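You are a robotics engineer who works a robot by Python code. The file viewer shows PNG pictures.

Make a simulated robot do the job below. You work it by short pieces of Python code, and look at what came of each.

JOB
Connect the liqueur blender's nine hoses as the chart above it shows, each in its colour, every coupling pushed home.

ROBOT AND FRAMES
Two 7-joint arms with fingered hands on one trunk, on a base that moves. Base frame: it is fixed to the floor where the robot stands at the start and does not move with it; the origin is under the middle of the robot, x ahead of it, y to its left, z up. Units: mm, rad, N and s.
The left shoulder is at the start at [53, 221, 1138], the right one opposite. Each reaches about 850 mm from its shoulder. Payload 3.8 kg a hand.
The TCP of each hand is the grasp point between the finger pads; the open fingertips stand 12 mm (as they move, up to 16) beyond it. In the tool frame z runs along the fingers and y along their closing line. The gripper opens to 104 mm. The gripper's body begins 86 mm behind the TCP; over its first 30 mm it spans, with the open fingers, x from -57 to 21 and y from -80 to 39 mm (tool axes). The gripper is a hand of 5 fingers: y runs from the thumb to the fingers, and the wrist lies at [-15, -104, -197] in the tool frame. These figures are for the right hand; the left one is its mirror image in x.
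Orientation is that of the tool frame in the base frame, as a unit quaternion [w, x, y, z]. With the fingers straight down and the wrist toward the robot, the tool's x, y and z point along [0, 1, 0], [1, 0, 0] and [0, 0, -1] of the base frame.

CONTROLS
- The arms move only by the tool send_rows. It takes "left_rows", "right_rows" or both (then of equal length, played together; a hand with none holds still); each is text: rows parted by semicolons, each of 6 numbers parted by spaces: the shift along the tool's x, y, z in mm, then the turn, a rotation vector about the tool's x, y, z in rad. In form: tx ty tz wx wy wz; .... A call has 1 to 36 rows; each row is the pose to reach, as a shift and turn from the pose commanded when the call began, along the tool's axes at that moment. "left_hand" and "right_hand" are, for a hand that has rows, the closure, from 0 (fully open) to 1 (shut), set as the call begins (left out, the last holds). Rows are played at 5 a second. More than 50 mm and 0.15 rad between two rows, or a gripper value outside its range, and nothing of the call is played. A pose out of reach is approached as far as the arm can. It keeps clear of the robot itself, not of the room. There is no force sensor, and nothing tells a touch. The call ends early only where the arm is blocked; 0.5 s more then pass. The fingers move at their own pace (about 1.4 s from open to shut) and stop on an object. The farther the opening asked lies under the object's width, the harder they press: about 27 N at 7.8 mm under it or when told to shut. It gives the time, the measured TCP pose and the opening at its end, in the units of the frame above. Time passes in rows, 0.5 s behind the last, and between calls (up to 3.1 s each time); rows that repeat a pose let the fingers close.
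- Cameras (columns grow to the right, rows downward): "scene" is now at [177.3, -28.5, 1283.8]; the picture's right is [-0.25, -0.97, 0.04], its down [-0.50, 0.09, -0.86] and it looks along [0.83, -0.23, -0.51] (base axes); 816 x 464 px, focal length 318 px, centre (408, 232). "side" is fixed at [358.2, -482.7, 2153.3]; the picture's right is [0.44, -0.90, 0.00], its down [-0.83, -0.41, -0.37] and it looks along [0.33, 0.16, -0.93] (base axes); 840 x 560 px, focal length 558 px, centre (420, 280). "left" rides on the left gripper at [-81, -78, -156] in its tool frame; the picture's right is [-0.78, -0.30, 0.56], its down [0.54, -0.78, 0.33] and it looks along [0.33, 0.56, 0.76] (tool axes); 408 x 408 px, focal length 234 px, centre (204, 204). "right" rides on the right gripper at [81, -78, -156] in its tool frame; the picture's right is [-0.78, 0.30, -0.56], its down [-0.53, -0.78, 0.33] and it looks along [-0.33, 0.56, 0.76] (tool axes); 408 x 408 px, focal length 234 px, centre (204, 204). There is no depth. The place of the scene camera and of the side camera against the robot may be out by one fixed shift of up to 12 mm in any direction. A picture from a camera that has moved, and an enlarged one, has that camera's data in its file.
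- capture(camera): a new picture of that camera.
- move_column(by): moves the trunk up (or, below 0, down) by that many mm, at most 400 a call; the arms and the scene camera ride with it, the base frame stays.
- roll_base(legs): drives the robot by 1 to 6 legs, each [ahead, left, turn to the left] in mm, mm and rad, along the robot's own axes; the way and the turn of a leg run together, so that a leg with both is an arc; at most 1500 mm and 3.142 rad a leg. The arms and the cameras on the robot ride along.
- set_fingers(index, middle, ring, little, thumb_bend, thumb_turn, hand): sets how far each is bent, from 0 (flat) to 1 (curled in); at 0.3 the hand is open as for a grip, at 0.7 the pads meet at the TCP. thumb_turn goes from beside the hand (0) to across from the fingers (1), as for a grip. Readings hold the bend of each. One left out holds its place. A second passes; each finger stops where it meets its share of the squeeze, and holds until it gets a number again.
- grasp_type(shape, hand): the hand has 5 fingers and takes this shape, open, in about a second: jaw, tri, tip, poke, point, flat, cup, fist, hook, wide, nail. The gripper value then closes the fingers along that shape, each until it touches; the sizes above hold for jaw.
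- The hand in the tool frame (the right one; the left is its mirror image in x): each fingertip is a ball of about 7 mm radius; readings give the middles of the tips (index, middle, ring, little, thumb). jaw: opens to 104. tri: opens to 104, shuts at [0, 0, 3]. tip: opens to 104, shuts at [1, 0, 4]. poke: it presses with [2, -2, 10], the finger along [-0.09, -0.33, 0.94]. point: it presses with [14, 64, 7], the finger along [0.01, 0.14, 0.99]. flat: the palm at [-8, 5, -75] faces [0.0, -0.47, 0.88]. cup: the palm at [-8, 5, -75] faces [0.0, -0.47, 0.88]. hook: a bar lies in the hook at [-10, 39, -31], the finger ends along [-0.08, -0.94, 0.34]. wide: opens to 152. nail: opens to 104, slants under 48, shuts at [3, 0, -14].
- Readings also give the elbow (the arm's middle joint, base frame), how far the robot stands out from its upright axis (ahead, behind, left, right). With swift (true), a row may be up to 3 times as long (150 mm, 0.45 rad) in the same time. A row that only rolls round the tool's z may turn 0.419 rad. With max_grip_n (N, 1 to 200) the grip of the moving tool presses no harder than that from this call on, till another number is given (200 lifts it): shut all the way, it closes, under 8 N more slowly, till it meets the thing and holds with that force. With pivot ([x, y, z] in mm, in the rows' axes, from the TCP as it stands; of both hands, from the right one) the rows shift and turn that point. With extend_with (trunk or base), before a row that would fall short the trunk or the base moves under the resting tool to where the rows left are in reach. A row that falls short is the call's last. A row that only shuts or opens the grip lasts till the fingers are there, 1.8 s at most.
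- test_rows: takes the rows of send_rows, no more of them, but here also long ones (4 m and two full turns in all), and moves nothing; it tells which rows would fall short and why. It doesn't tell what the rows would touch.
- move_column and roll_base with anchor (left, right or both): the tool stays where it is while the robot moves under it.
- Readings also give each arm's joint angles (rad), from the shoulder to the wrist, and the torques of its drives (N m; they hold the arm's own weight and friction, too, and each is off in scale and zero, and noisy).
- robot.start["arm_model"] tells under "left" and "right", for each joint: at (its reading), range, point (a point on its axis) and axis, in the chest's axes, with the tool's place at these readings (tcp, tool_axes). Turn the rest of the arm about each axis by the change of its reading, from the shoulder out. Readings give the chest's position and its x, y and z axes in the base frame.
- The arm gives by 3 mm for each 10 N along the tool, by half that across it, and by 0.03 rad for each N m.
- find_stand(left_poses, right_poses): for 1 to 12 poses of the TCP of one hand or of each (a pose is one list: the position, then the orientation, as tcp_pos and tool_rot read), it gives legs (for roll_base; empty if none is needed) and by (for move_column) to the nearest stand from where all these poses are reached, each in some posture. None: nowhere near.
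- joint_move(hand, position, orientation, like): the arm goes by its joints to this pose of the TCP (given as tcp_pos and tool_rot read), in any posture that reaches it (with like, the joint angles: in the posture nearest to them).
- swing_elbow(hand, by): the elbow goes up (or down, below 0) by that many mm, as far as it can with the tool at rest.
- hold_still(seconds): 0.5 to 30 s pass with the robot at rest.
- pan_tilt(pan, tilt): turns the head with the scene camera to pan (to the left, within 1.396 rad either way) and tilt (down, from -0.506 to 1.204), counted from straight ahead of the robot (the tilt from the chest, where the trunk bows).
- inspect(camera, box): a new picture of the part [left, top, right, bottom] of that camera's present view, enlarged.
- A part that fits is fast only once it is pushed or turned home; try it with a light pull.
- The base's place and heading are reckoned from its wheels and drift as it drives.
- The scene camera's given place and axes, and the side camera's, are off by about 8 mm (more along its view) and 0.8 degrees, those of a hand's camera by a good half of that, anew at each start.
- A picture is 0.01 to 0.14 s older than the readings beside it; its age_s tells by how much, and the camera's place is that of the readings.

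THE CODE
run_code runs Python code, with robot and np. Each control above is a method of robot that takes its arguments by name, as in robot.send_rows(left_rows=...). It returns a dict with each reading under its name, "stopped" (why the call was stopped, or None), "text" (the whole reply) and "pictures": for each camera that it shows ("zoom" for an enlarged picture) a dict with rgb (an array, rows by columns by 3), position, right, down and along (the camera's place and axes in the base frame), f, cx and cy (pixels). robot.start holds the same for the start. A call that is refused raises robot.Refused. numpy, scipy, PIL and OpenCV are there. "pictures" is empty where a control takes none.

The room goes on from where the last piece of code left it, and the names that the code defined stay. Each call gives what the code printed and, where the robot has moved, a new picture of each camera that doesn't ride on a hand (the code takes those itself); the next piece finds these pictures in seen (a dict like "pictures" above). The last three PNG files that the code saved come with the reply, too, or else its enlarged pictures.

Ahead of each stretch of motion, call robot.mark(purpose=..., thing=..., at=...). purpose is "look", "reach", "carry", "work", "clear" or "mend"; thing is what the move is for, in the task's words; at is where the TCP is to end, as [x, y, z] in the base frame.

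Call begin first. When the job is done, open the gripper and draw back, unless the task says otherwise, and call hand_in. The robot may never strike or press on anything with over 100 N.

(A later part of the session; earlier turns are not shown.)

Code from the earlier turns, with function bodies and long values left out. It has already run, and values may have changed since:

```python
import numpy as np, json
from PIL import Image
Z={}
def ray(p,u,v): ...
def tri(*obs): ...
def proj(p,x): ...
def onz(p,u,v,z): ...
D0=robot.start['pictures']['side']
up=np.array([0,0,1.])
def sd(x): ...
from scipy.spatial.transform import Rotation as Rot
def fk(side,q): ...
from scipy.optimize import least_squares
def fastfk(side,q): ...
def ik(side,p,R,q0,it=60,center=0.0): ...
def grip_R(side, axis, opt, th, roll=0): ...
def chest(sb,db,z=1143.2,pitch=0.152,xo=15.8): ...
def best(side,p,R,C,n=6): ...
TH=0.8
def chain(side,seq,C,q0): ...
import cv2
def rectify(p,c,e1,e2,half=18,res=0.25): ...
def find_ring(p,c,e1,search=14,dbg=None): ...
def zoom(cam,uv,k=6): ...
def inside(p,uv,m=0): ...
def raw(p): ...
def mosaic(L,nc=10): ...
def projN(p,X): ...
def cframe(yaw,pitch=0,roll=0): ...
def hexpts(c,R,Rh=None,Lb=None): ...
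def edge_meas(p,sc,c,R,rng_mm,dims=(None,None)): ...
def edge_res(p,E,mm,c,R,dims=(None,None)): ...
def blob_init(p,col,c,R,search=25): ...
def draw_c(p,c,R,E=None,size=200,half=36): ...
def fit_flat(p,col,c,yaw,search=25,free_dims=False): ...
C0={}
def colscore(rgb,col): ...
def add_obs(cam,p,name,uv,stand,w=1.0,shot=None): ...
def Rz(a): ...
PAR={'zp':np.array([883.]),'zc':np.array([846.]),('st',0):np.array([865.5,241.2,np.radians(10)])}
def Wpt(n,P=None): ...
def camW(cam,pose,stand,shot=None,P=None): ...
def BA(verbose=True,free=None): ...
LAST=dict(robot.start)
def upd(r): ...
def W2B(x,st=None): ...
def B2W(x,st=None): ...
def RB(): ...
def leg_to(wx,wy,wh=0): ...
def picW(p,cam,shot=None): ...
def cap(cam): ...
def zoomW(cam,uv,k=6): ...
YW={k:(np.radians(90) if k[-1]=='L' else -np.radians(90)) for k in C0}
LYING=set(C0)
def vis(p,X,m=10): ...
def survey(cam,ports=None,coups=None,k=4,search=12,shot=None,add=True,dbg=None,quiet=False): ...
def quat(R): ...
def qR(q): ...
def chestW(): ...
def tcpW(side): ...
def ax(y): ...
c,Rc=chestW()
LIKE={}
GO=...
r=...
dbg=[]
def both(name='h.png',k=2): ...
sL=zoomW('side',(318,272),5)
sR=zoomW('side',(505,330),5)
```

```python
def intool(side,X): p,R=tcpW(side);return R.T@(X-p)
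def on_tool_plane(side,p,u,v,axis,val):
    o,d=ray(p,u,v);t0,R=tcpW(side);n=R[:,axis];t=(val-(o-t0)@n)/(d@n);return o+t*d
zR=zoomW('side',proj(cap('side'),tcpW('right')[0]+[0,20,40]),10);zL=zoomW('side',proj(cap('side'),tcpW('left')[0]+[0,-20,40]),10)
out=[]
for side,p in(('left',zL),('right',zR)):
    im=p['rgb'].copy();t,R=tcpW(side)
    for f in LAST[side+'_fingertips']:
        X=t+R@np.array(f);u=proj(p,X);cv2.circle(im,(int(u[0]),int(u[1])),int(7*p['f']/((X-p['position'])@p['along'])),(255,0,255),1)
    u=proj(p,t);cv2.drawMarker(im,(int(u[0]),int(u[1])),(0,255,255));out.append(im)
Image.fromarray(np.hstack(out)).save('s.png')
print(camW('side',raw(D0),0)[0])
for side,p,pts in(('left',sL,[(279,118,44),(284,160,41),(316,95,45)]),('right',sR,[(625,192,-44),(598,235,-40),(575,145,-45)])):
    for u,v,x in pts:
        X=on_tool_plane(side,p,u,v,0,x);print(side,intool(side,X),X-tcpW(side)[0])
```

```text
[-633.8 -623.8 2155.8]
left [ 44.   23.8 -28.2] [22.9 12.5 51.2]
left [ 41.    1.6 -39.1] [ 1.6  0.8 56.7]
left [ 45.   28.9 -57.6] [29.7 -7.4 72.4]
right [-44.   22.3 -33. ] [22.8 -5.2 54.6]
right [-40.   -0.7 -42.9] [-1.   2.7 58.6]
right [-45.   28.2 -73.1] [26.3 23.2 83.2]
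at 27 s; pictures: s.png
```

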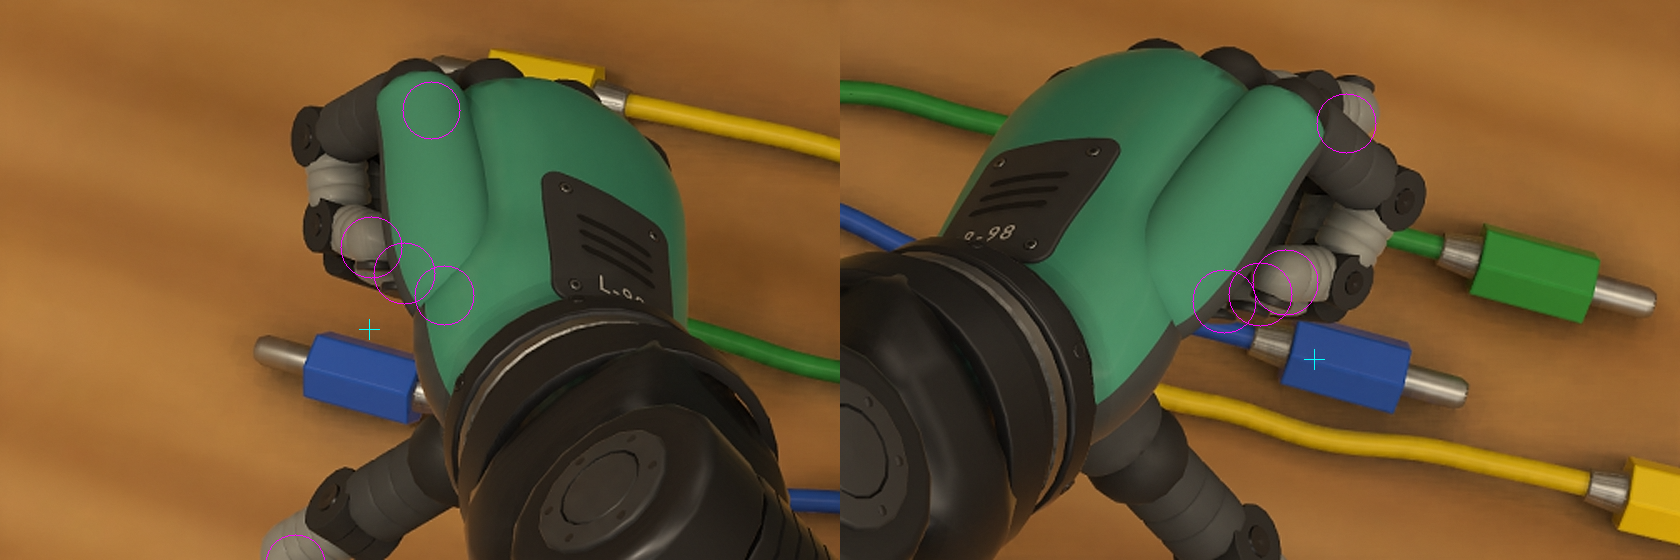

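```python
from scipy.spatial.transform import Slerp
TH=0.83
CMD={s_:(W2B(GO[s_][0]),RB()@GO[s_][1]) for s_ in GO}
def cmdW(side): return B2W(CMD[side][0]),RB().T@CMD[side][1]
def dense(wps,rnd=25):
    # polyline of poses with rounded corners -> dense samples; wps: (p,R[,speed of the segment that ends here])
    P=[];Q=[];V=[]
    for a,b in zip(wps[:-1],wps[1:]):
        ang=Rot.from_matrix(a[1].T@b[1]).magnitude();L=max(np.linalg.norm(b[0]-a[0]),ang*320,1e-3);n=max(1,int(np.ceil(L/0.5)))
        t=np.arange(n)/n;P.append(a[0]+np.outer(t,b[0]-a[0]));Q.append(Slerp([0,1],Rot.from_matrix([a[1],b[1]]))(t).as_quat());V.append(np.full(n,b[2] if len(b)>2 else 42.))
    P=np.vstack(P+[wps[-1][0]]);Q=np.vstack(Q+[Rot.from_matrix(wps[-1][1]).as_quat()]);V=np.r_[np.concatenate(V),V[-1][-1]]
    for i in range(1,len(Q)):
        if Q[i]@Q[i-1]<0:Q[i]*=-1
    n=len(P);cp=np.vstack([np.zeros(3),np.cumsum(P,0)]);cq=np.vstack([np.zeros(4),np.cumsum(Q,0)]);i=np.arange(n);h=np.minimum(np.minimum(i,n-1-i)//2,int(rnd*2))
    P=(cp[i+h+1]-cp[i-h])/(2*h+1)[:,None];Q=cq[i+h+1]-cq[i-h];Q/=np.linalg.norm(Q,axis=1)[:,None];R=Rot.from_quat(Q)
    ds=np.maximum(np.linalg.norm(np.diff(P,axis=0),axis=1),(R[:-1].inv()*R[1:]).magnitude()*320)+1e-9
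    acc=16.;v=V.copy();v[0]=min(v[0],6);v[-1]=min(v[-1],3)
    for k in range(1,n):v[k]=min(v[k],np.sqrt(v[k-1]**2+2*acc*ds[k-1]))
    for k in range(n-2,-1,-1):v[k]=min(v[k],np.sqrt(v[k+1]**2+2*acc*0.7*ds[k]))
    T=np.r_[0,np.cumsum(ds/((v[1:]+v[:-1])/2))];return T,P,R
def plan(paths,rnd=25,hold=0,lead=0):
    D={s:dense([cmdW(s)]+list(w),rnd) for s,w in paths.items()};n=int(np.ceil(max(d[0][-1] for d in D.values())));out={}
    for s,(T,P,R) in D.items():
        t=np.arange(1,n+1)/n*T[-1];t[-1]=T[-1];Rs=Slerp(T,R)(np.clip(t,0,T[-1])).as_matrix()
        L=[(np.array([np.interp(a,T,P[:,k]) for k in range(3)]),r) for a,r in zip(t,Rs)];out[s]=[cmdW(s)]*lead+L+[L[-1]]*hold
    return out
def rowtext(side,L):
    p0,R0=cmdW(side);return '; '.join(' '.join(['%.2f'%v for v in R0.T@(p-p0)]+['%.4f'%v for v in Rot.from_matrix(R0.T@R).as_rotvec()]) for p,R in L)
def status(sides=('left','right')):
    for s in sides:
        p,R=tcpW(s);pc,Rc_=cmdW(s)
        print(s,'W',p,'err',p-pc,'mrad',Rot.from_matrix(R@Rc_.T).as_rotvec()*1e3,'w',LAST[s+'_width'],'q',np.round(LAST[s+'_joint angles'],2).tolist(),'elb',B2W(LAST[s+'_elbow']).round())
def play(PL,hands={},**kw):
    n=len(next(iter(PL.values())));first=True
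    for i in range(0,n,36):
        a={s+'_rows':rowtext(s,L[i:i+36]) for s,L in PL.items()}
        if first: a.update({s+'_hand':float(v) for s,v in hands.items()});first=False
        r=upd(robot.send_rows(**a,**kw))
        for s,L in PL.items(): p,R=L[i:i+36][-1];CMD[s]=(W2B(p),RB()@R)
        tail=r['text'].split('head pan, tilt')[-1].split('\n',1)
        if len(tail)>1 and tail[1].strip():print('NOTE',tail[1])
        if r['stopped']:break
    print('rows',n,'clock',LAST['clock']);status(PL.keys());return r
def go(paths,hands={},rnd=25,hold=0,lead=0,**kw): return play(plan(paths,rnd,hold,lead),hands,**kw)
def test(paths,rnd=25):
    PL=plan(paths,rnd);r=robot.test_rows(**{s+'_rows':rowtext(s,L[:36]) for s,L in PL.items()});print(len(next(iter(PL.values()))),r['text'])
def mark(purpose,thing,w): robot.mark(purpose=purpose,thing=thing,at=[round(float(v),1) for v in W2B(w)])
PINCH={'left':np.array([0,0,6.]),'right':np.array([0,0,6.])}
def grasp_pose(side,c,yaw,back=3,dz=0.5,roll=0,th=None):
    R=grip_R(side,ax(yaw),'B',TH if th is None else th,roll);return c-back*ax(yaw)+up*dz-R@PINCH[side],R
gp,gR=grasp_pose('left',Wpt('y1L'),YW['y1L'])
path={'left':[(gp+up*35-ax(YW['y1L'])*5,gR)]}
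test(path)
mark('reach','first yellow hose, left coupling',path['left'][-1][0])
r=go(path,{'left':0.66});print(LAST['left_fingertips'],LAST['left_bend'])
```

```text
6 every row is in reach
left fingertips at the last pose, as now bent (base frame): [[883.0, 45.0, 888.0], [830.0, 1.0, 928.0], [826.0, 5.0, 945.0], [824.0, 8.0, 958.0], [768.0, 16.0, 888.0]]
rows 6 clock 31.2
left W [ -81.2 -194.8  889. ] err [-0.   1.6 -0.9] mrad [-1.4  1.6  3.9] w 33.2 q [0.85, 0.44, -0.78, 1.32, -0.2, -1.49, 0.32] elb [-470. -188. 1017.]
[[-0.9, 17.0, 2.1], [9.0, -4.9, -48.3], [24.7, -7.2, -56.8], [36.7, -8.5, -62.6], [0.2, -19.1, 0.8]] [0.63, 0.94, 0.96, 0.97, 0.57, 1.0]
at 31 s; pictures: scene, side
```

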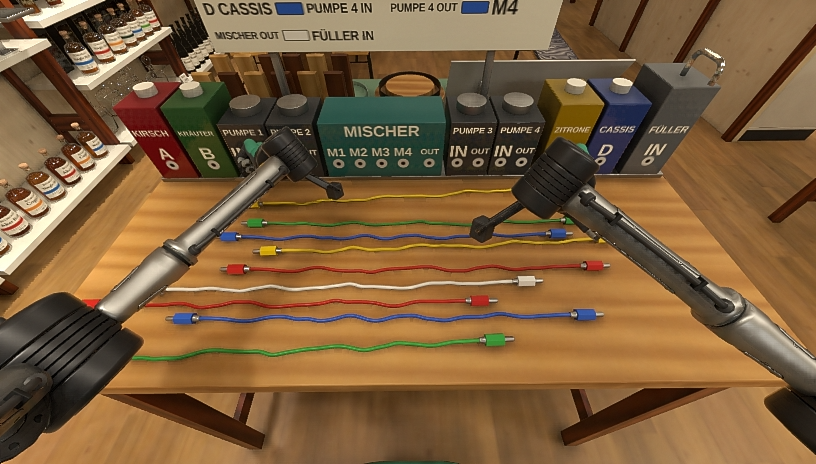

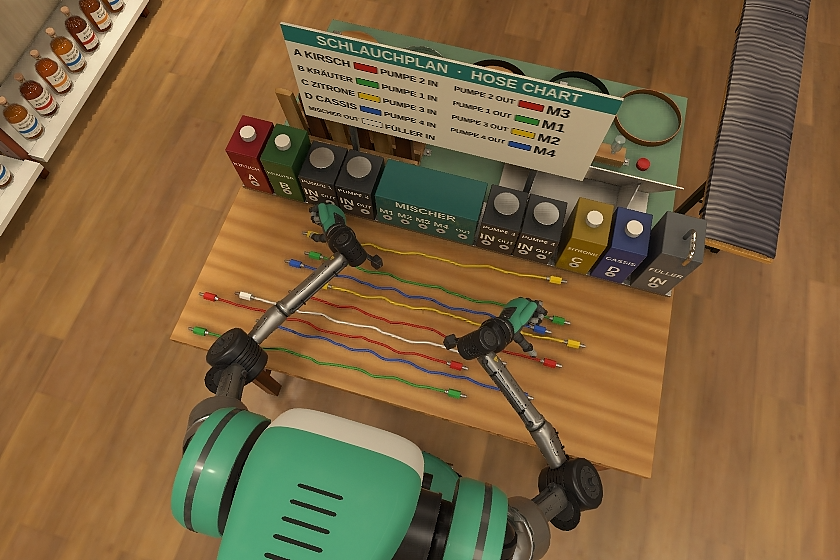

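```python
r=robot.capture(camera='left');print(r['text']);print(r.keys())
SHOT=3;dbg=[];survey('left',search=6,dbg=dbg)
a=cap('left');z=zoomW('left',(205,240),3)
Image.fromarray(np.hstack([a['rgb'],z['rgb']])).resize((1632,816),Image.LANCZOS).save('h.png')
Image.fromarray(mosaic(dbg,8)).save('c.png')
```

```text
taken
dict_keys(['stopped', 'text', 'taken', 'pictures'])
left {'1O': [0.9, 0.0], '2I': [1.0, 0.0], '2O': [1.1, 0.0], 'y1L': [0.1, -1.4], 'g1L': [-0.2, -2.1], 'b1L': [-0.1, -2.1]}
at 34 s; pictures: h.png, c.png
```

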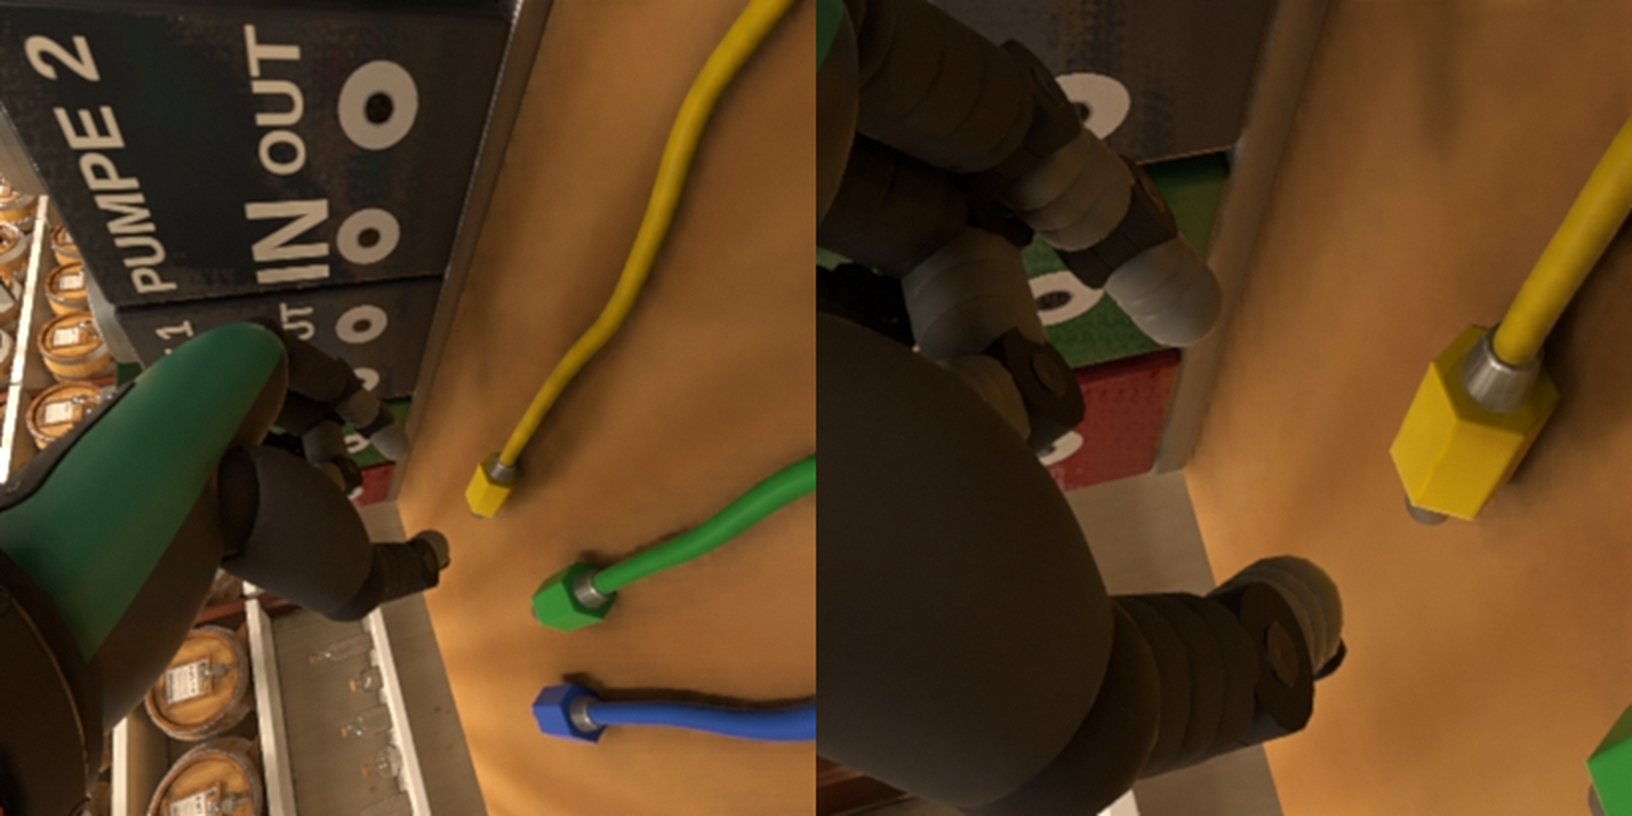

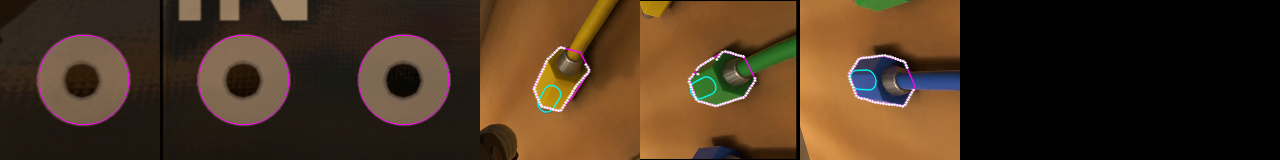

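```python
SD=BA(verbose=1)
z=picW(z['rawp'],'left',3)
for nm,(u,v) in(('index',(179.5,147.5)),('thumb',(237,305))):
    print(nm,intool('left',on_tool_plane('left',z,u,v,0,0)))
im=cv2.resize(z['rgb'],(816,816),interpolation=cv2.INTER_CUBIC);t,R=tcpW('left')
for f in LAST['left_fingertips']:
    X=t+R@np.array(f);u=proj(z,X)*2;cv2.circle(im,(int(u[0]),int(u[1])),int(14*z['f']/((X-z['position'])@z['along'])),(255,0,255),1)
Image.fromarray(im).save('h.png')
```

```text
('left', 0) 0 23 rms mm 0.33 max 0.75 y2L [-0.1  0.2  0.2 -2.3 -1.5  1.7]
('right', 0) 0 27 rms mm 0.35 max 0.96 wR [ 0.1  0.2 -0.5  0.3 -0.1  0.3]
('scene', 1) 1 36 rms mm 0.17 max 0.38 b1L [-0.1  0.2 -0.2 -0.3 -0.3  0.2]
('left', 1) 1 16 rms mm 0.16 max 0.46 r1L [ 0.  -0.1 -0.1  1.4  0.5 -1.1]
('right', 1) 1 17 rms mm 0.38 max 1.02 wR [-0.2 -0.1  0.5 -0.4  0.1  0.6]
('left', 2) 1 11 rms mm 0.35 max 0.70 r2L [ 0.2 -0.2 -0.5  0.6  1.1 -1.6]
('right', 2) 1 11 rms mm 0.17 max 0.43 y1R [ 0.1 -0.1  0.1 -0.3  0.5 -0.4]
('left', 3) 1 6 rms mm 0.11 max 0.18 y1L [-0.1  0.1  0.4 -0.1 -0.4  1.1]
zp [891.6] [1.]
zc [850.] [1.]
('st', 0) [875.8 232.1   9.7] [1.9 1.1 0.1]
('cam', 'scene') [-4.2 -3.9  0.1 12.6  3.8 10.1] [1.  1.4 1.2 1.2 1.5 1.3]
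('cam', 'side') [ 4.7  3.5 -3.6  3.9  8.1  7.9] [2.7 3.3 1.2 2.3 1.8 1.8]
('cam', 'left') [-0.2 -1.  -2.4 -5.8 -4.9  2.2] [1.  1.4 1.1 1.7 1.4 1.6]
('cam', 'right') [-3.6 -3.6  2.7 -5.4  6.8  5.7] [1.  1.4 1.  1.9 1.5 1.7]
('st', 1) [874.5 235.    9.5] [1.9 0.9 0.1]
index [-0.  25.7 -1.8]
thumb [  0.  -22.7   0.3]
at 34 s; pictures: h.png
```

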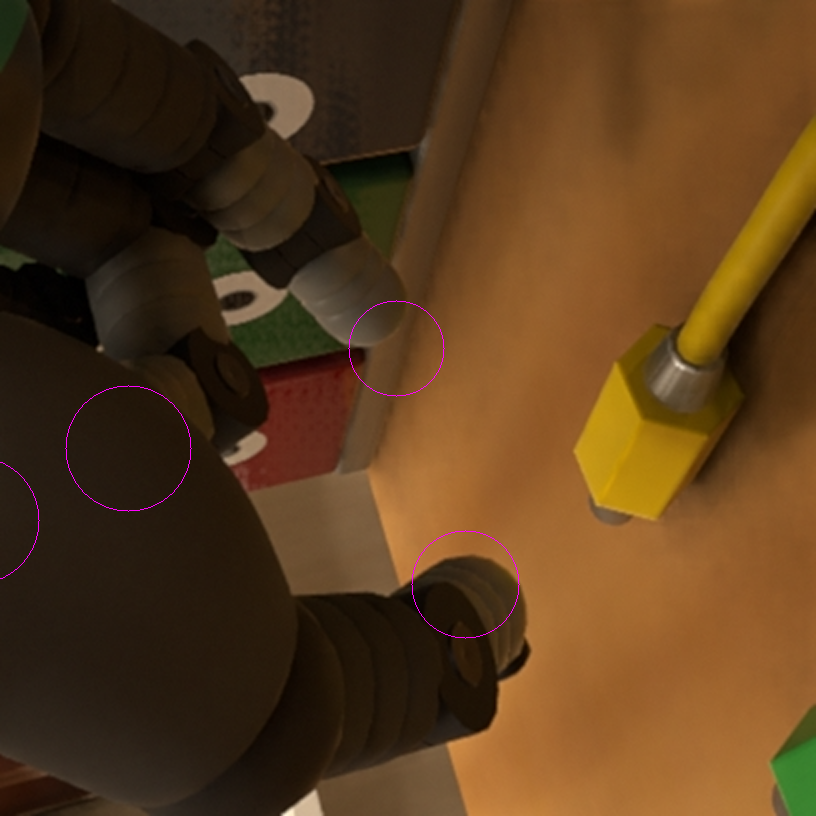

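```python
PINCH={'left':np.array([0,0,1.5]),'right':np.array([0,0,1.5])}
def rebase(): pass
gp,gR=grasp_pose('left',Wpt('y1L'),YW['y1L'],back=4,dz=0.5)
e=tcpW('left')[0]-cmdW('left')[0];print(e)
mark('reach','first yellow hose, left coupling',gp)
r=go({'left':[(gp-0.5*e,gR,12)]});print(LAST['left_fingertips'])
def grip(sides,val,n=1,**kw): return play({s:[cmdW(s)]*n for s in sides},{s:val for s in sides},**kw)
r=grip(['left'],1.0);print(LAST['left_fingertips'],LAST['left_bend'])
a=cap('left');z=zoomW('left',(205,240),3.5)
s1=zoomW('side',proj(cap('side'),gp),10)
Image.fromarray(np.hstack([cv2.resize(z['rgb'],(560,560),interpolation=cv2.INTER_CUBIC),s1['rgb']])).save('h.png')
```

```text
[-0.   1.6 -0.9]
rows 7 clock 36.3
left W [ -80.8 -188.6  852.2] err [0.8 1.1 0.2] mrad [-2.2  0.9  3.2] w 36.4 q [0.82, 0.42, -0.79, 1.24, -0.22, -1.4, 0.37] elb [-470. -191. 1012.]
[[-0.1, 24.5, 3.9], [8.6, -4.2, -46.8], [24.7, -7.2, -56.8], [36.8, -8.3, -62.0], [-0.1, -25.2, 2.8]]
rows 1 clock 38.0
left W [ -80.  -188.4  854.8] err [1.6 1.4 2.8] mrad [ 0.2 -2.9  4.5] w 12.5 q [0.82, 0.42, -0.79, 1.24, -0.23, -1.4, 0.37] elb [-470. -193. 1011.]
[[-2.3, 5.5, 0.8], [8.6, -4.2, -51.3], [24.2, -6.6, -59.8], [35.5, -6.7, -65.2], [5.1, -10.0, 0.2]] [0.71, 0.96, 0.98, 0.99, 0.64, 1.0]
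at 38 s; pictures: scene, side, h.png
```

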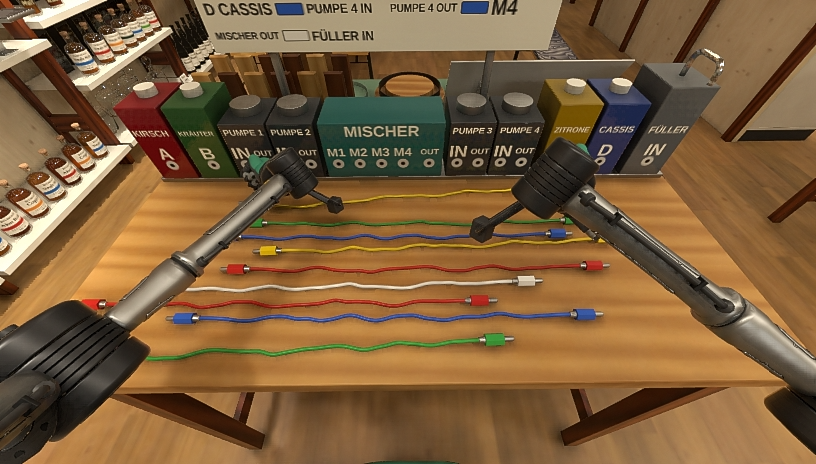

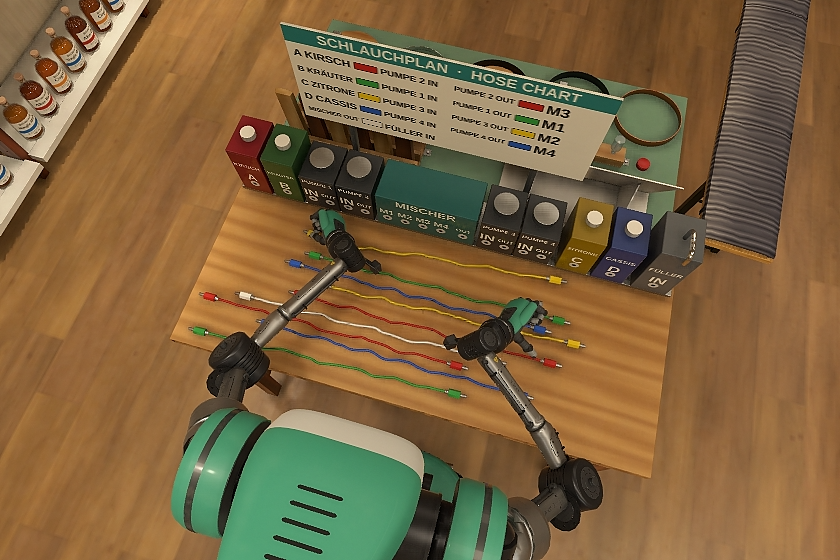

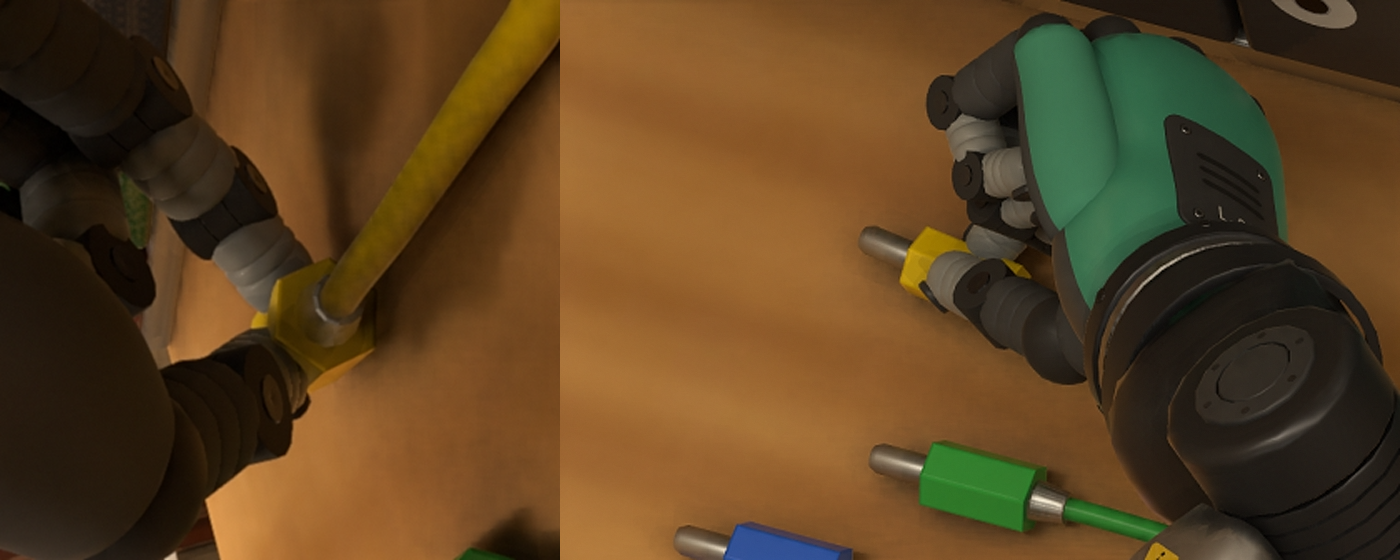

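```python
z=zoomW('left',(212,248),6)
s1=zoomW('side',proj(cap('side'),gp),20)
s2=zoomW('scene',proj(cap('scene'),gp),12)
def up2(p,h): return cv2.resize(p['rgb'],(int(p['rgb'].shape[1]*h/p['rgb'].shape[0]),h),interpolation=cv2.INTER_CUBIC)
def gam(im,g=0.7): return (255*(im/255.)**g).astype('u1')
Image.fromarray(gam(np.hstack([up2(z,816),cv2.resize(s1['rgb'][:,140:700],(816,816))]))).save('h.png')
Image.fromarray(gam(s2['rgb'])).save('s.png')
r=robot.test_rows(left_rows='0 0 0 0 0 0');print(r['text'])
print(LAST['left_joint torques'])
```

```text
every row is in reach
left fingertips at the last pose, as now bent (base frame): [[830.0, 37.0, 849.0], [833.0, -2.0, 898.0], [830.0, 3.0, 915.0], [827.0, 8.0, 926.0], [816.0, 36.0, 853.0]]
[8.89, 1.43, 5.47, 2.21, 0.06, -0.03, -0.05]
at 43 s; pictures: scene, side, h.png, s.png
```

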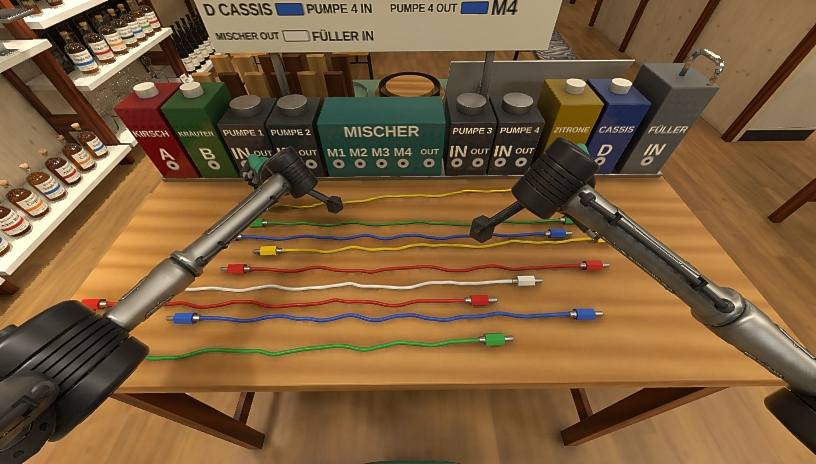

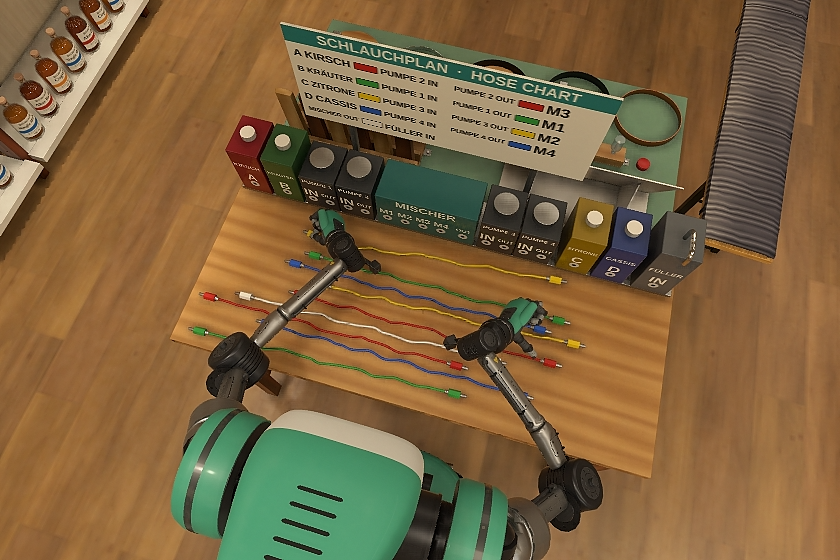

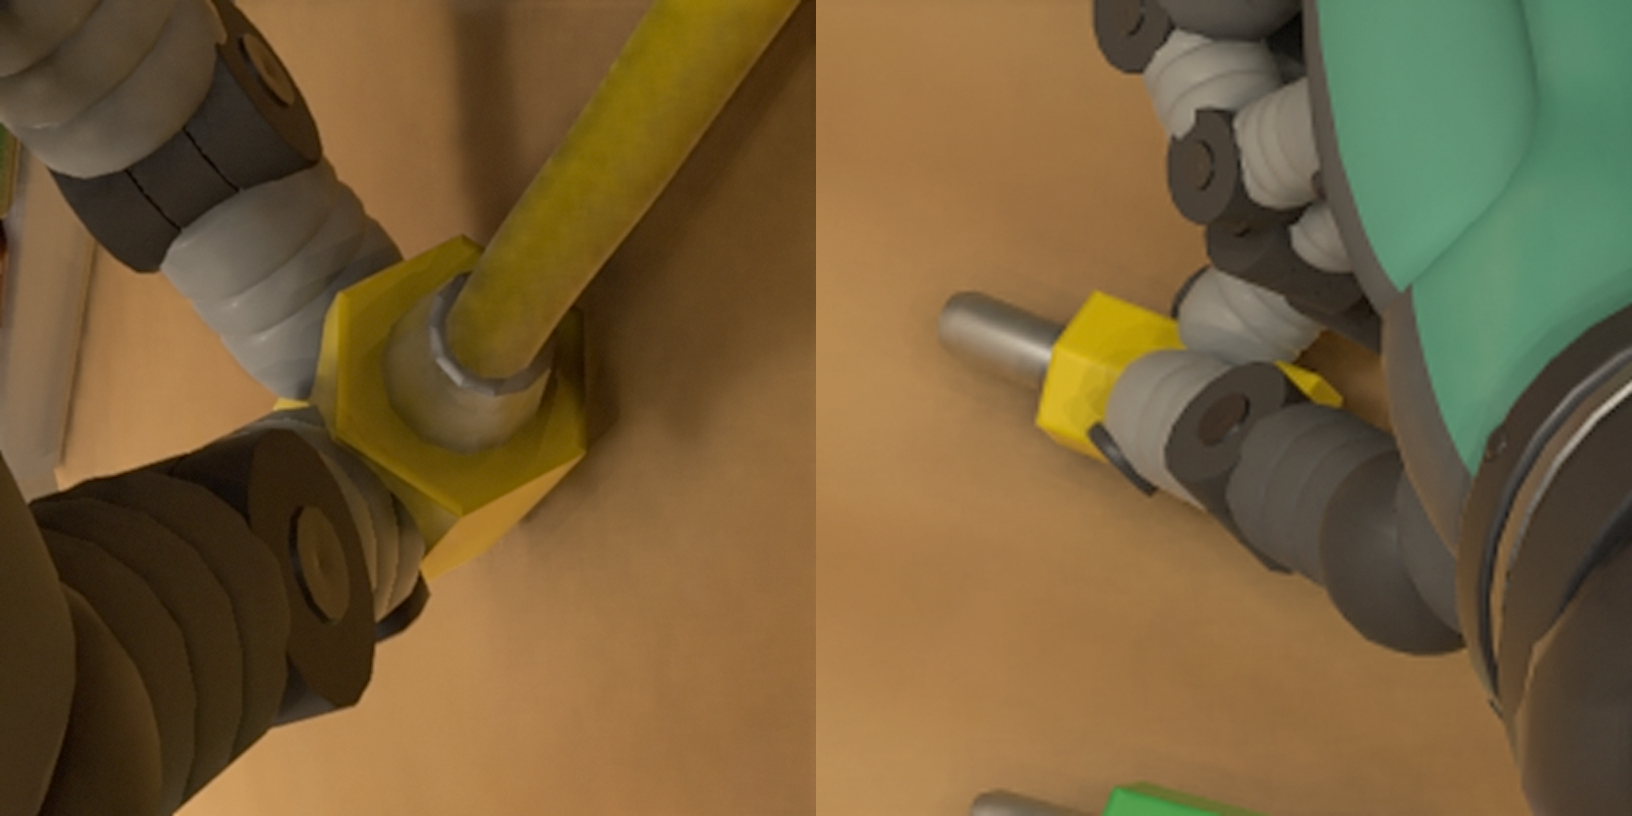

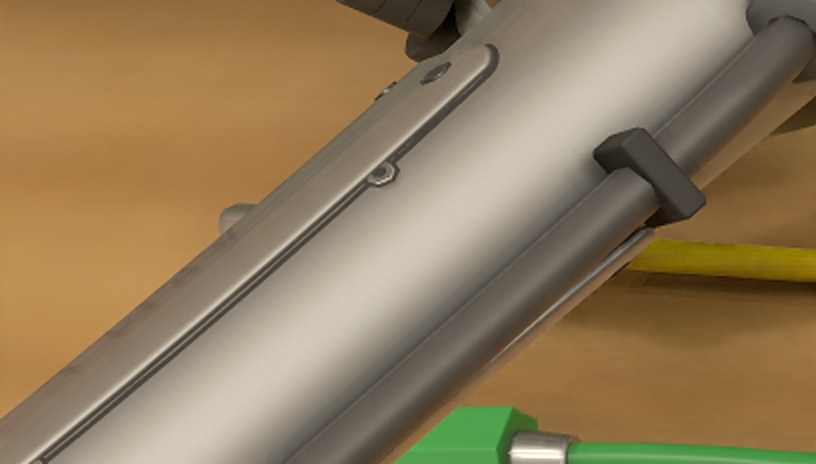

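```python
cs=lambda u,v:(140+(u-816)*560/816,v*560/816)
hv=np.array([(464,236),(338,293),(336,440),(462,514),(586,450),(583,312)])/2
best_=None
for sgn in(1,-1):
  for sh in range(6):
    idx=[6+(sh+sgn*i)%6 for i in range(6)]
    def f(x):
        R=cframe(*x[3:]);V=hexpts(x[:3],R,9.24,28)
        return np.r_[((projN(z,V[idx])-hv)/z['f']*180).ravel(),(proj(s1,x[:3]+R[:,0]*26)-cs(968,320))/s1['f']*1400,(proj(s1,x[:3]+R[:,0]*14)-cs(1073,365))/s1['f']*700]
    s=least_squares(f,np.r_[Wpt('y1L'),YW['y1L'],0,0])
    if (best_ is None or s.cost<best_.cost-1e-6) and abs(s.x[5])<0.6:best_=s
x=best_.x;print(x[:3],np.degrees(x[3:]),best_.fun.round(2));print('before',Wpt('y1L'),'tool',intool('left',x[:3]))
for nm,a,b in(('index',(335,335),(1228,318)),('thumb',(345,500),(1165,410))):
    X,e=tri((z,a[0]/2,a[1]/2),(s1,*cs(*b)));print(nm,X,e,intool('left',X),'in coupling',cframe(*x[3:5]).T@(X-x[:3]))
print(B2W([830,37,849]),B2W([816,36,853]))
Image.fromarray(gam(np.hstack([draw_c(z,x[:3],cframe(*x[3:]),size=600,half=25),draw_c(s1,x[:3],cframe(*x[3:]),size=600)]))).save('h.png')
```

```text
[ -82.3 -183.2  851.5] [82.7 -0.6 16.6] [-0.1  0.1  0.3  0.2  0.3 -0.3  0.  -0.  -0.3 -0.  -0.2  0.1  0.3  0.2 -0.4 -0.3]
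before [ -82.1 -183.8  850. ] tool [ 1.1 -1.8  6.2]
index [ -74.3 -186.6  856.6] [1.268265889438364, 1.2682658894383483] [ 2.2  5.9 -0.2] in coupling [-2.3 -8.4  5.1]
thumb [ -86.6 -184.6  858.6] [0.05644832630603645, 0.056448326306017815] [ 5.7 -6.2  0.6] in coupling [-2.   4.1  7.1]
[ -76.6 -187.9  849. ] [ -90.6 -186.6  853. ]
at 43 s; pictures: h.png
```

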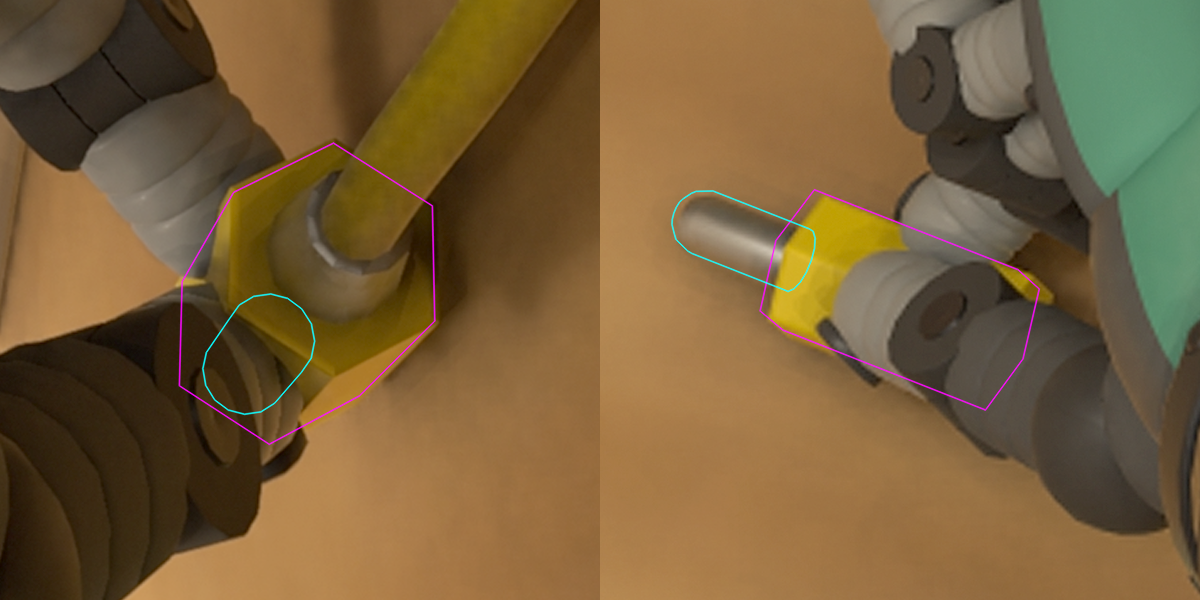

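```python
p,R=cmdW('left');mark('carry','first yellow hose, left coupling',p+up*25)
r=go({'left':[(p+up*25,R,8)]});print(LAST['left_fingertips'],LAST['left_bend'],LAST['left_joint torques'])
def look(side,name='h.png',k=16):
    t=tcpW(side)[0];z=zoomW(side,(205,246),5);s1=zoomW('side',proj(cap('side'),t),k)
    Image.fromarray(gam(np.hstack([up2(z,700),cv2.resize(s1['rgb'][:,140:700],(700,700))]))).save(name);return z,s1
z,s1=look('left')
```

```text
rows 5 clock 44.4
left W [ -80.2 -189.6  876.3] err [ 1.4  0.1 -0.7] mrad [-2.8  0.4  4.4] w 0.1 q [0.84, 0.45, -0.79, 1.3, -0.19, -1.45, 0.35] elb [-470. -184. 1020.]
[[-2.0, 1.8, 3.3], [9.5, -2.7, -47.3], [25.3, -7.5, -54.3], [36.2, -8.4, -61.6], [-12.4, 3.3, 0.1]] [0.7, 0.93, 0.95, 0.96, 0.72, 0.97] [12.12, 2.36, 6.76, 3.66, -1.3, 0.17, -0.16]
at 45 s; pictures: scene, side, h.png
```

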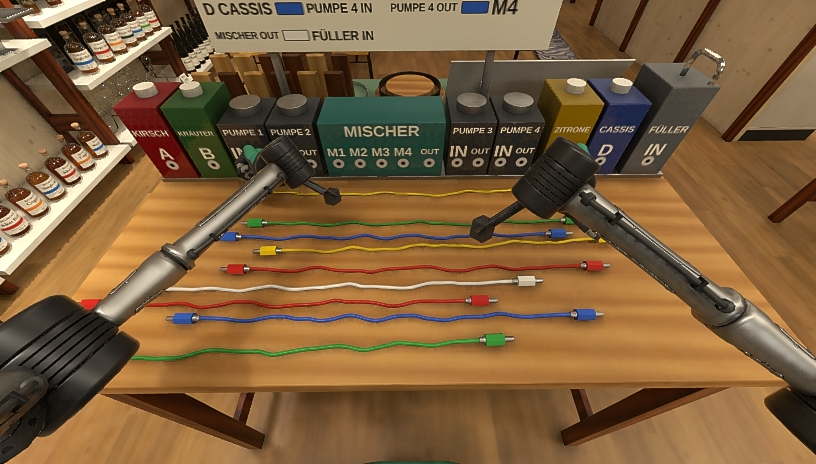

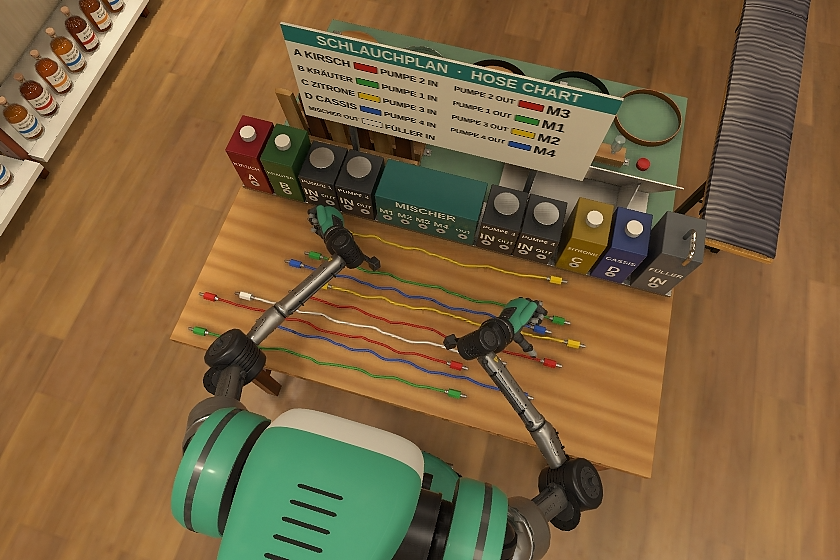

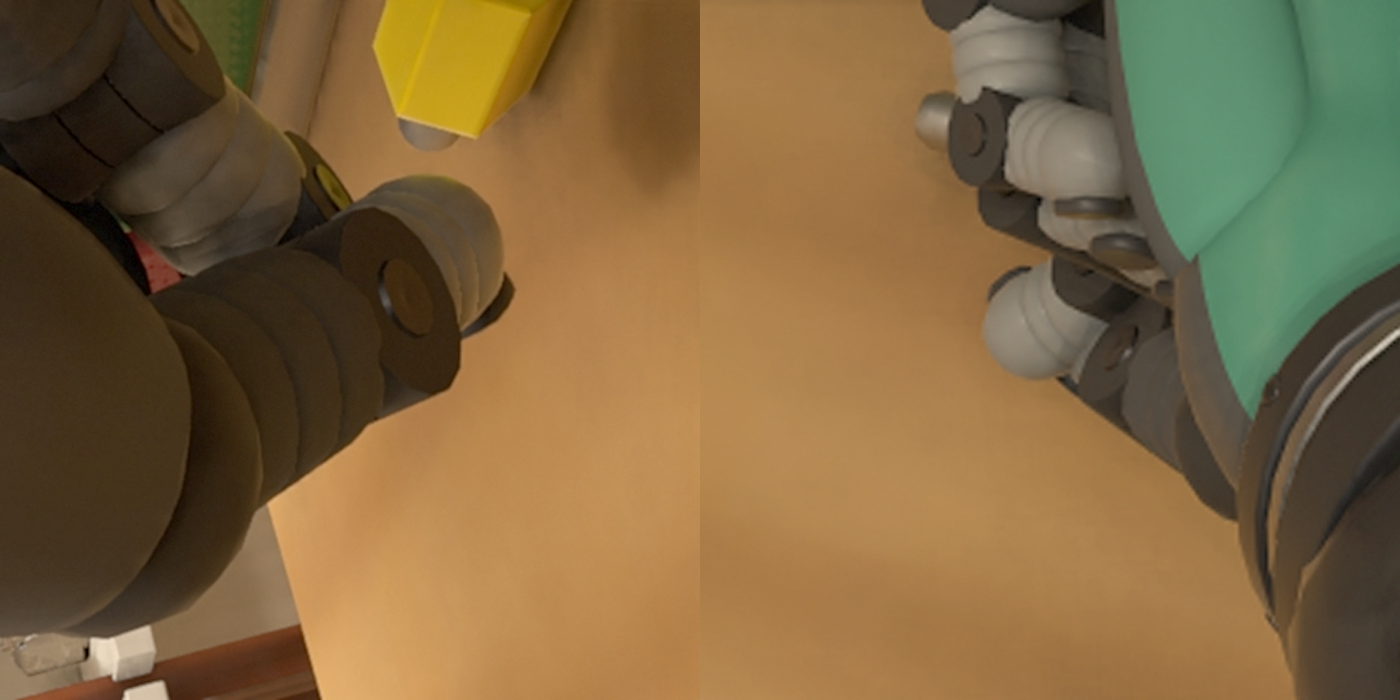

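```python
LYING.discard('y1L')
a=cap('left');Image.fromarray(gam(up2(a,816))).save('h.png')
sc=cap('scene');s2=zoomW('scene',(300,190),4);Image.fromarray(s2['rgb']).save('s.png')
z=zoomW('left',(215,195),4)
u=blob_init(z,'y',Wpt('y1L')+[35,0,0],cframe(YW['y1L']),40);c=onz(z,u[0],u[1],PAR['zc'][0]);print(c)
c2,y2,rs,E,_=fit_flat(z,'y',c,YW['y1L'],search=5);print(c2,np.degrees(y2),rs)
Image.fromarray(draw_c(z,c2,cframe(y2),E,size=500)).save('c.png')
print(survey('side',ports=[],coups=['y1R','g1L'],add=False))
```

```text
[ -40.6 -181.3  850. ]
[ -41.1 -180.9  850. ] 88.97880754761687 0.0446755156863019
side {'g1L': [-0.3, 0.1], 'y1R': [0.6, -0.8]}
{'g1L': (67, 0.06, array([-0.3,  0.1]), np.float64(90.0)), 'y1R': (55, 0.12, array([ 0.6, -0.8]), np.float64(-85.5))}
at 48 s; pictures: h.png, s.png, c.png
```

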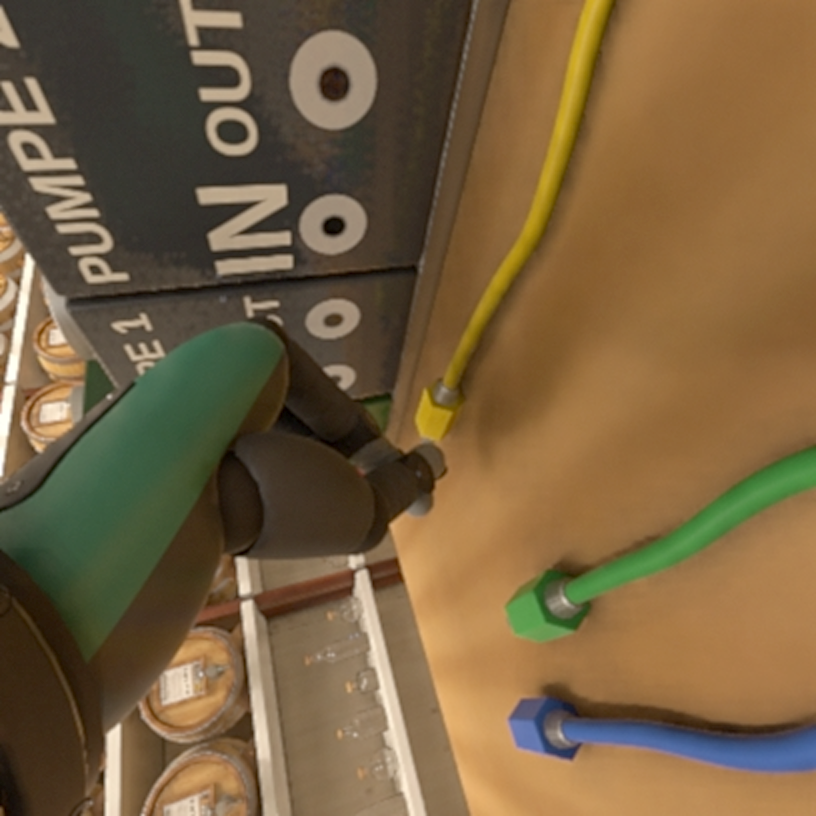

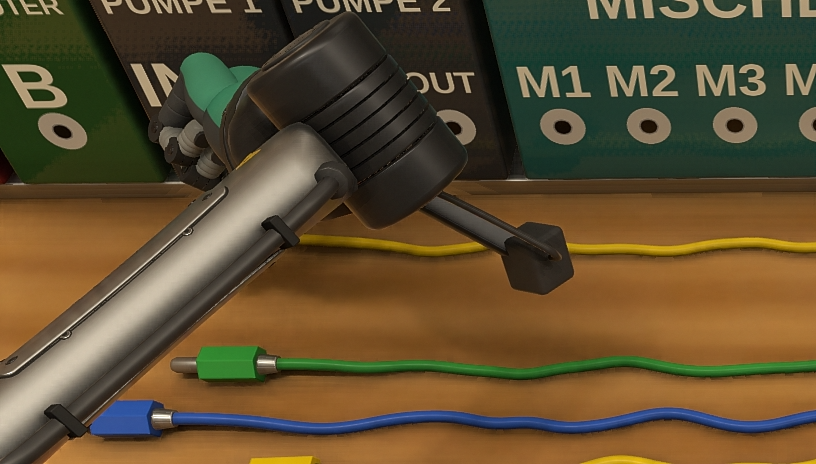

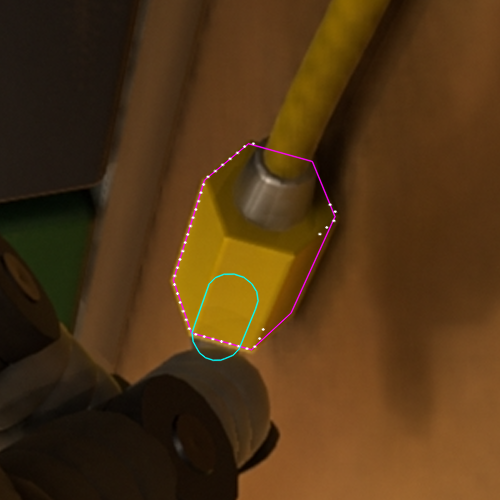

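```python
def cam_in_tool(side):
    p=cap(side);t,R=tcpW(side);q=dict(p);q.update(position=R.T@(p['position']-t),right=R.T@p['right'],down=R.T@p['down'],along=R.T@p['along']);return q
CL=cam_in_tool('left');print(CL['position'])
def tp(C,u,v,x):
    o,d=ray(C,u,v);return o+d*(x-o[0])/d[0]
# zoom 3x about (205,240) at 34 mm opening, shown at 816 px
f3=lambda u,v:(137+u/6,172+v/6)
for nm,(u,v),x in(('PIP disc',(225,85),-8),('DIP disc',(335,195),-7),('tip',(359,295),0),('thumb IP disc',(465,650),-7),('mid PIP disc',(230,378),2)):
    print(nm,tp(CL,*f3(u,v),x))
print('MCP',tp(CL,135,168,-14))
print('open: PIP',tp(CL,175,180,-8),'tip',tp(CL,192,190,0))
# plinth front
print('plinth',[tri((Z['scL'],139,420),(Z['siL'],98,272))[0]])
a=cap('left');im=gam(up2(a,1224))
for x,zz,col in((-4,850,(255,0,255)),(-4,842,(0,255,255)),(0,850,(0,255,0))):
    for y in range(-330,-150,15):
        u=proj(a,np.array([x,y,zz]))*3;cv2.circle(im,(int(u[0]),int(u[1])),2,col,-1)
Image.fromarray(im[:700,450:900]).save('h.png')
```

```text
[ -81.3  -79.4 -157.9]
PIP disc [ -8.   40.8 -35.1]
DIP disc [ -7.   31.9 -13.6]
tip [ 0.  22.7 -3.1]
thumb IP disc [ -7.  -35.  -19.7]
mid PIP disc [  2.    0.8 -36.8]
MCP [-14.   26.1 -82.4]
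open: PIP [ -8.   49.6 -31.4] tip [ 0.  64.6  8.6]
plinth [array([858.4, 290.7, 833.4])]
at 50 s; pictures: h.png
```

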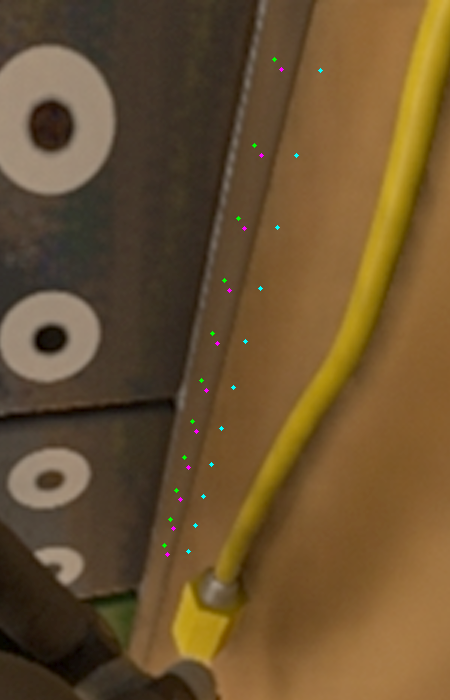

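```python
POS={k:(Wpt(k),YW[k]) for k in C0};POS['y1L']=(c2,y2)
gp,gR=grasp_pose('left',c2+[-20,0,0],np.radians(91),back=3,dz=0.5)
mark('mend','first yellow hose, left coupling',gp+up*20)
r=go({'left':[(gp+up*20+[-2,0,0],gR,5)]},{'left':1-60/104},hold=2,max_grip_n=7);print(LAST['left_fingertips'],LAST['left_bend'])
def tips_overlay(side,k=2.5,ctr=(205,240),S=816):
    z=zoomW(side,ctr,k);im=gam(up2(z,S));t,R=tcpW(side);m=S/408
    for f in (LAST[side+'_fingertips'][0],LAST[side+'_fingertips'][4]):
        X=t+R@np.array(f);u=proj(z,X)*m;cv2.circle(im,(int(u[0]),int(u[1])),int(7*m*z['f']/((X-z['position'])@z['along'])),(255,0,255),1)
    return z,im
z,im=tips_overlay('left');Image.fromarray(im).save('h.png')
```

```text
rows 7 clock 51.7
left W [ -62.2 -184.9  870.5] err [ 0.8  0.  -1. ] mrad [-0.8  4.8  5.7] w 59.6 q [0.87, 0.44, -0.8, 1.23, -0.17, -1.35, 0.31] elb [-463. -189. 1023.]
[[-0.2, 36.9, 3.9], [7.8, -3.1, -47.2], [25.3, -7.5, -54.3], [36.2, -8.4, -61.6], [0.3, -38.2, 3.4]] [0.47, 0.93, 0.95, 0.96, 0.47, 1.0]
at 52 s; pictures: scene, side, h.png
```

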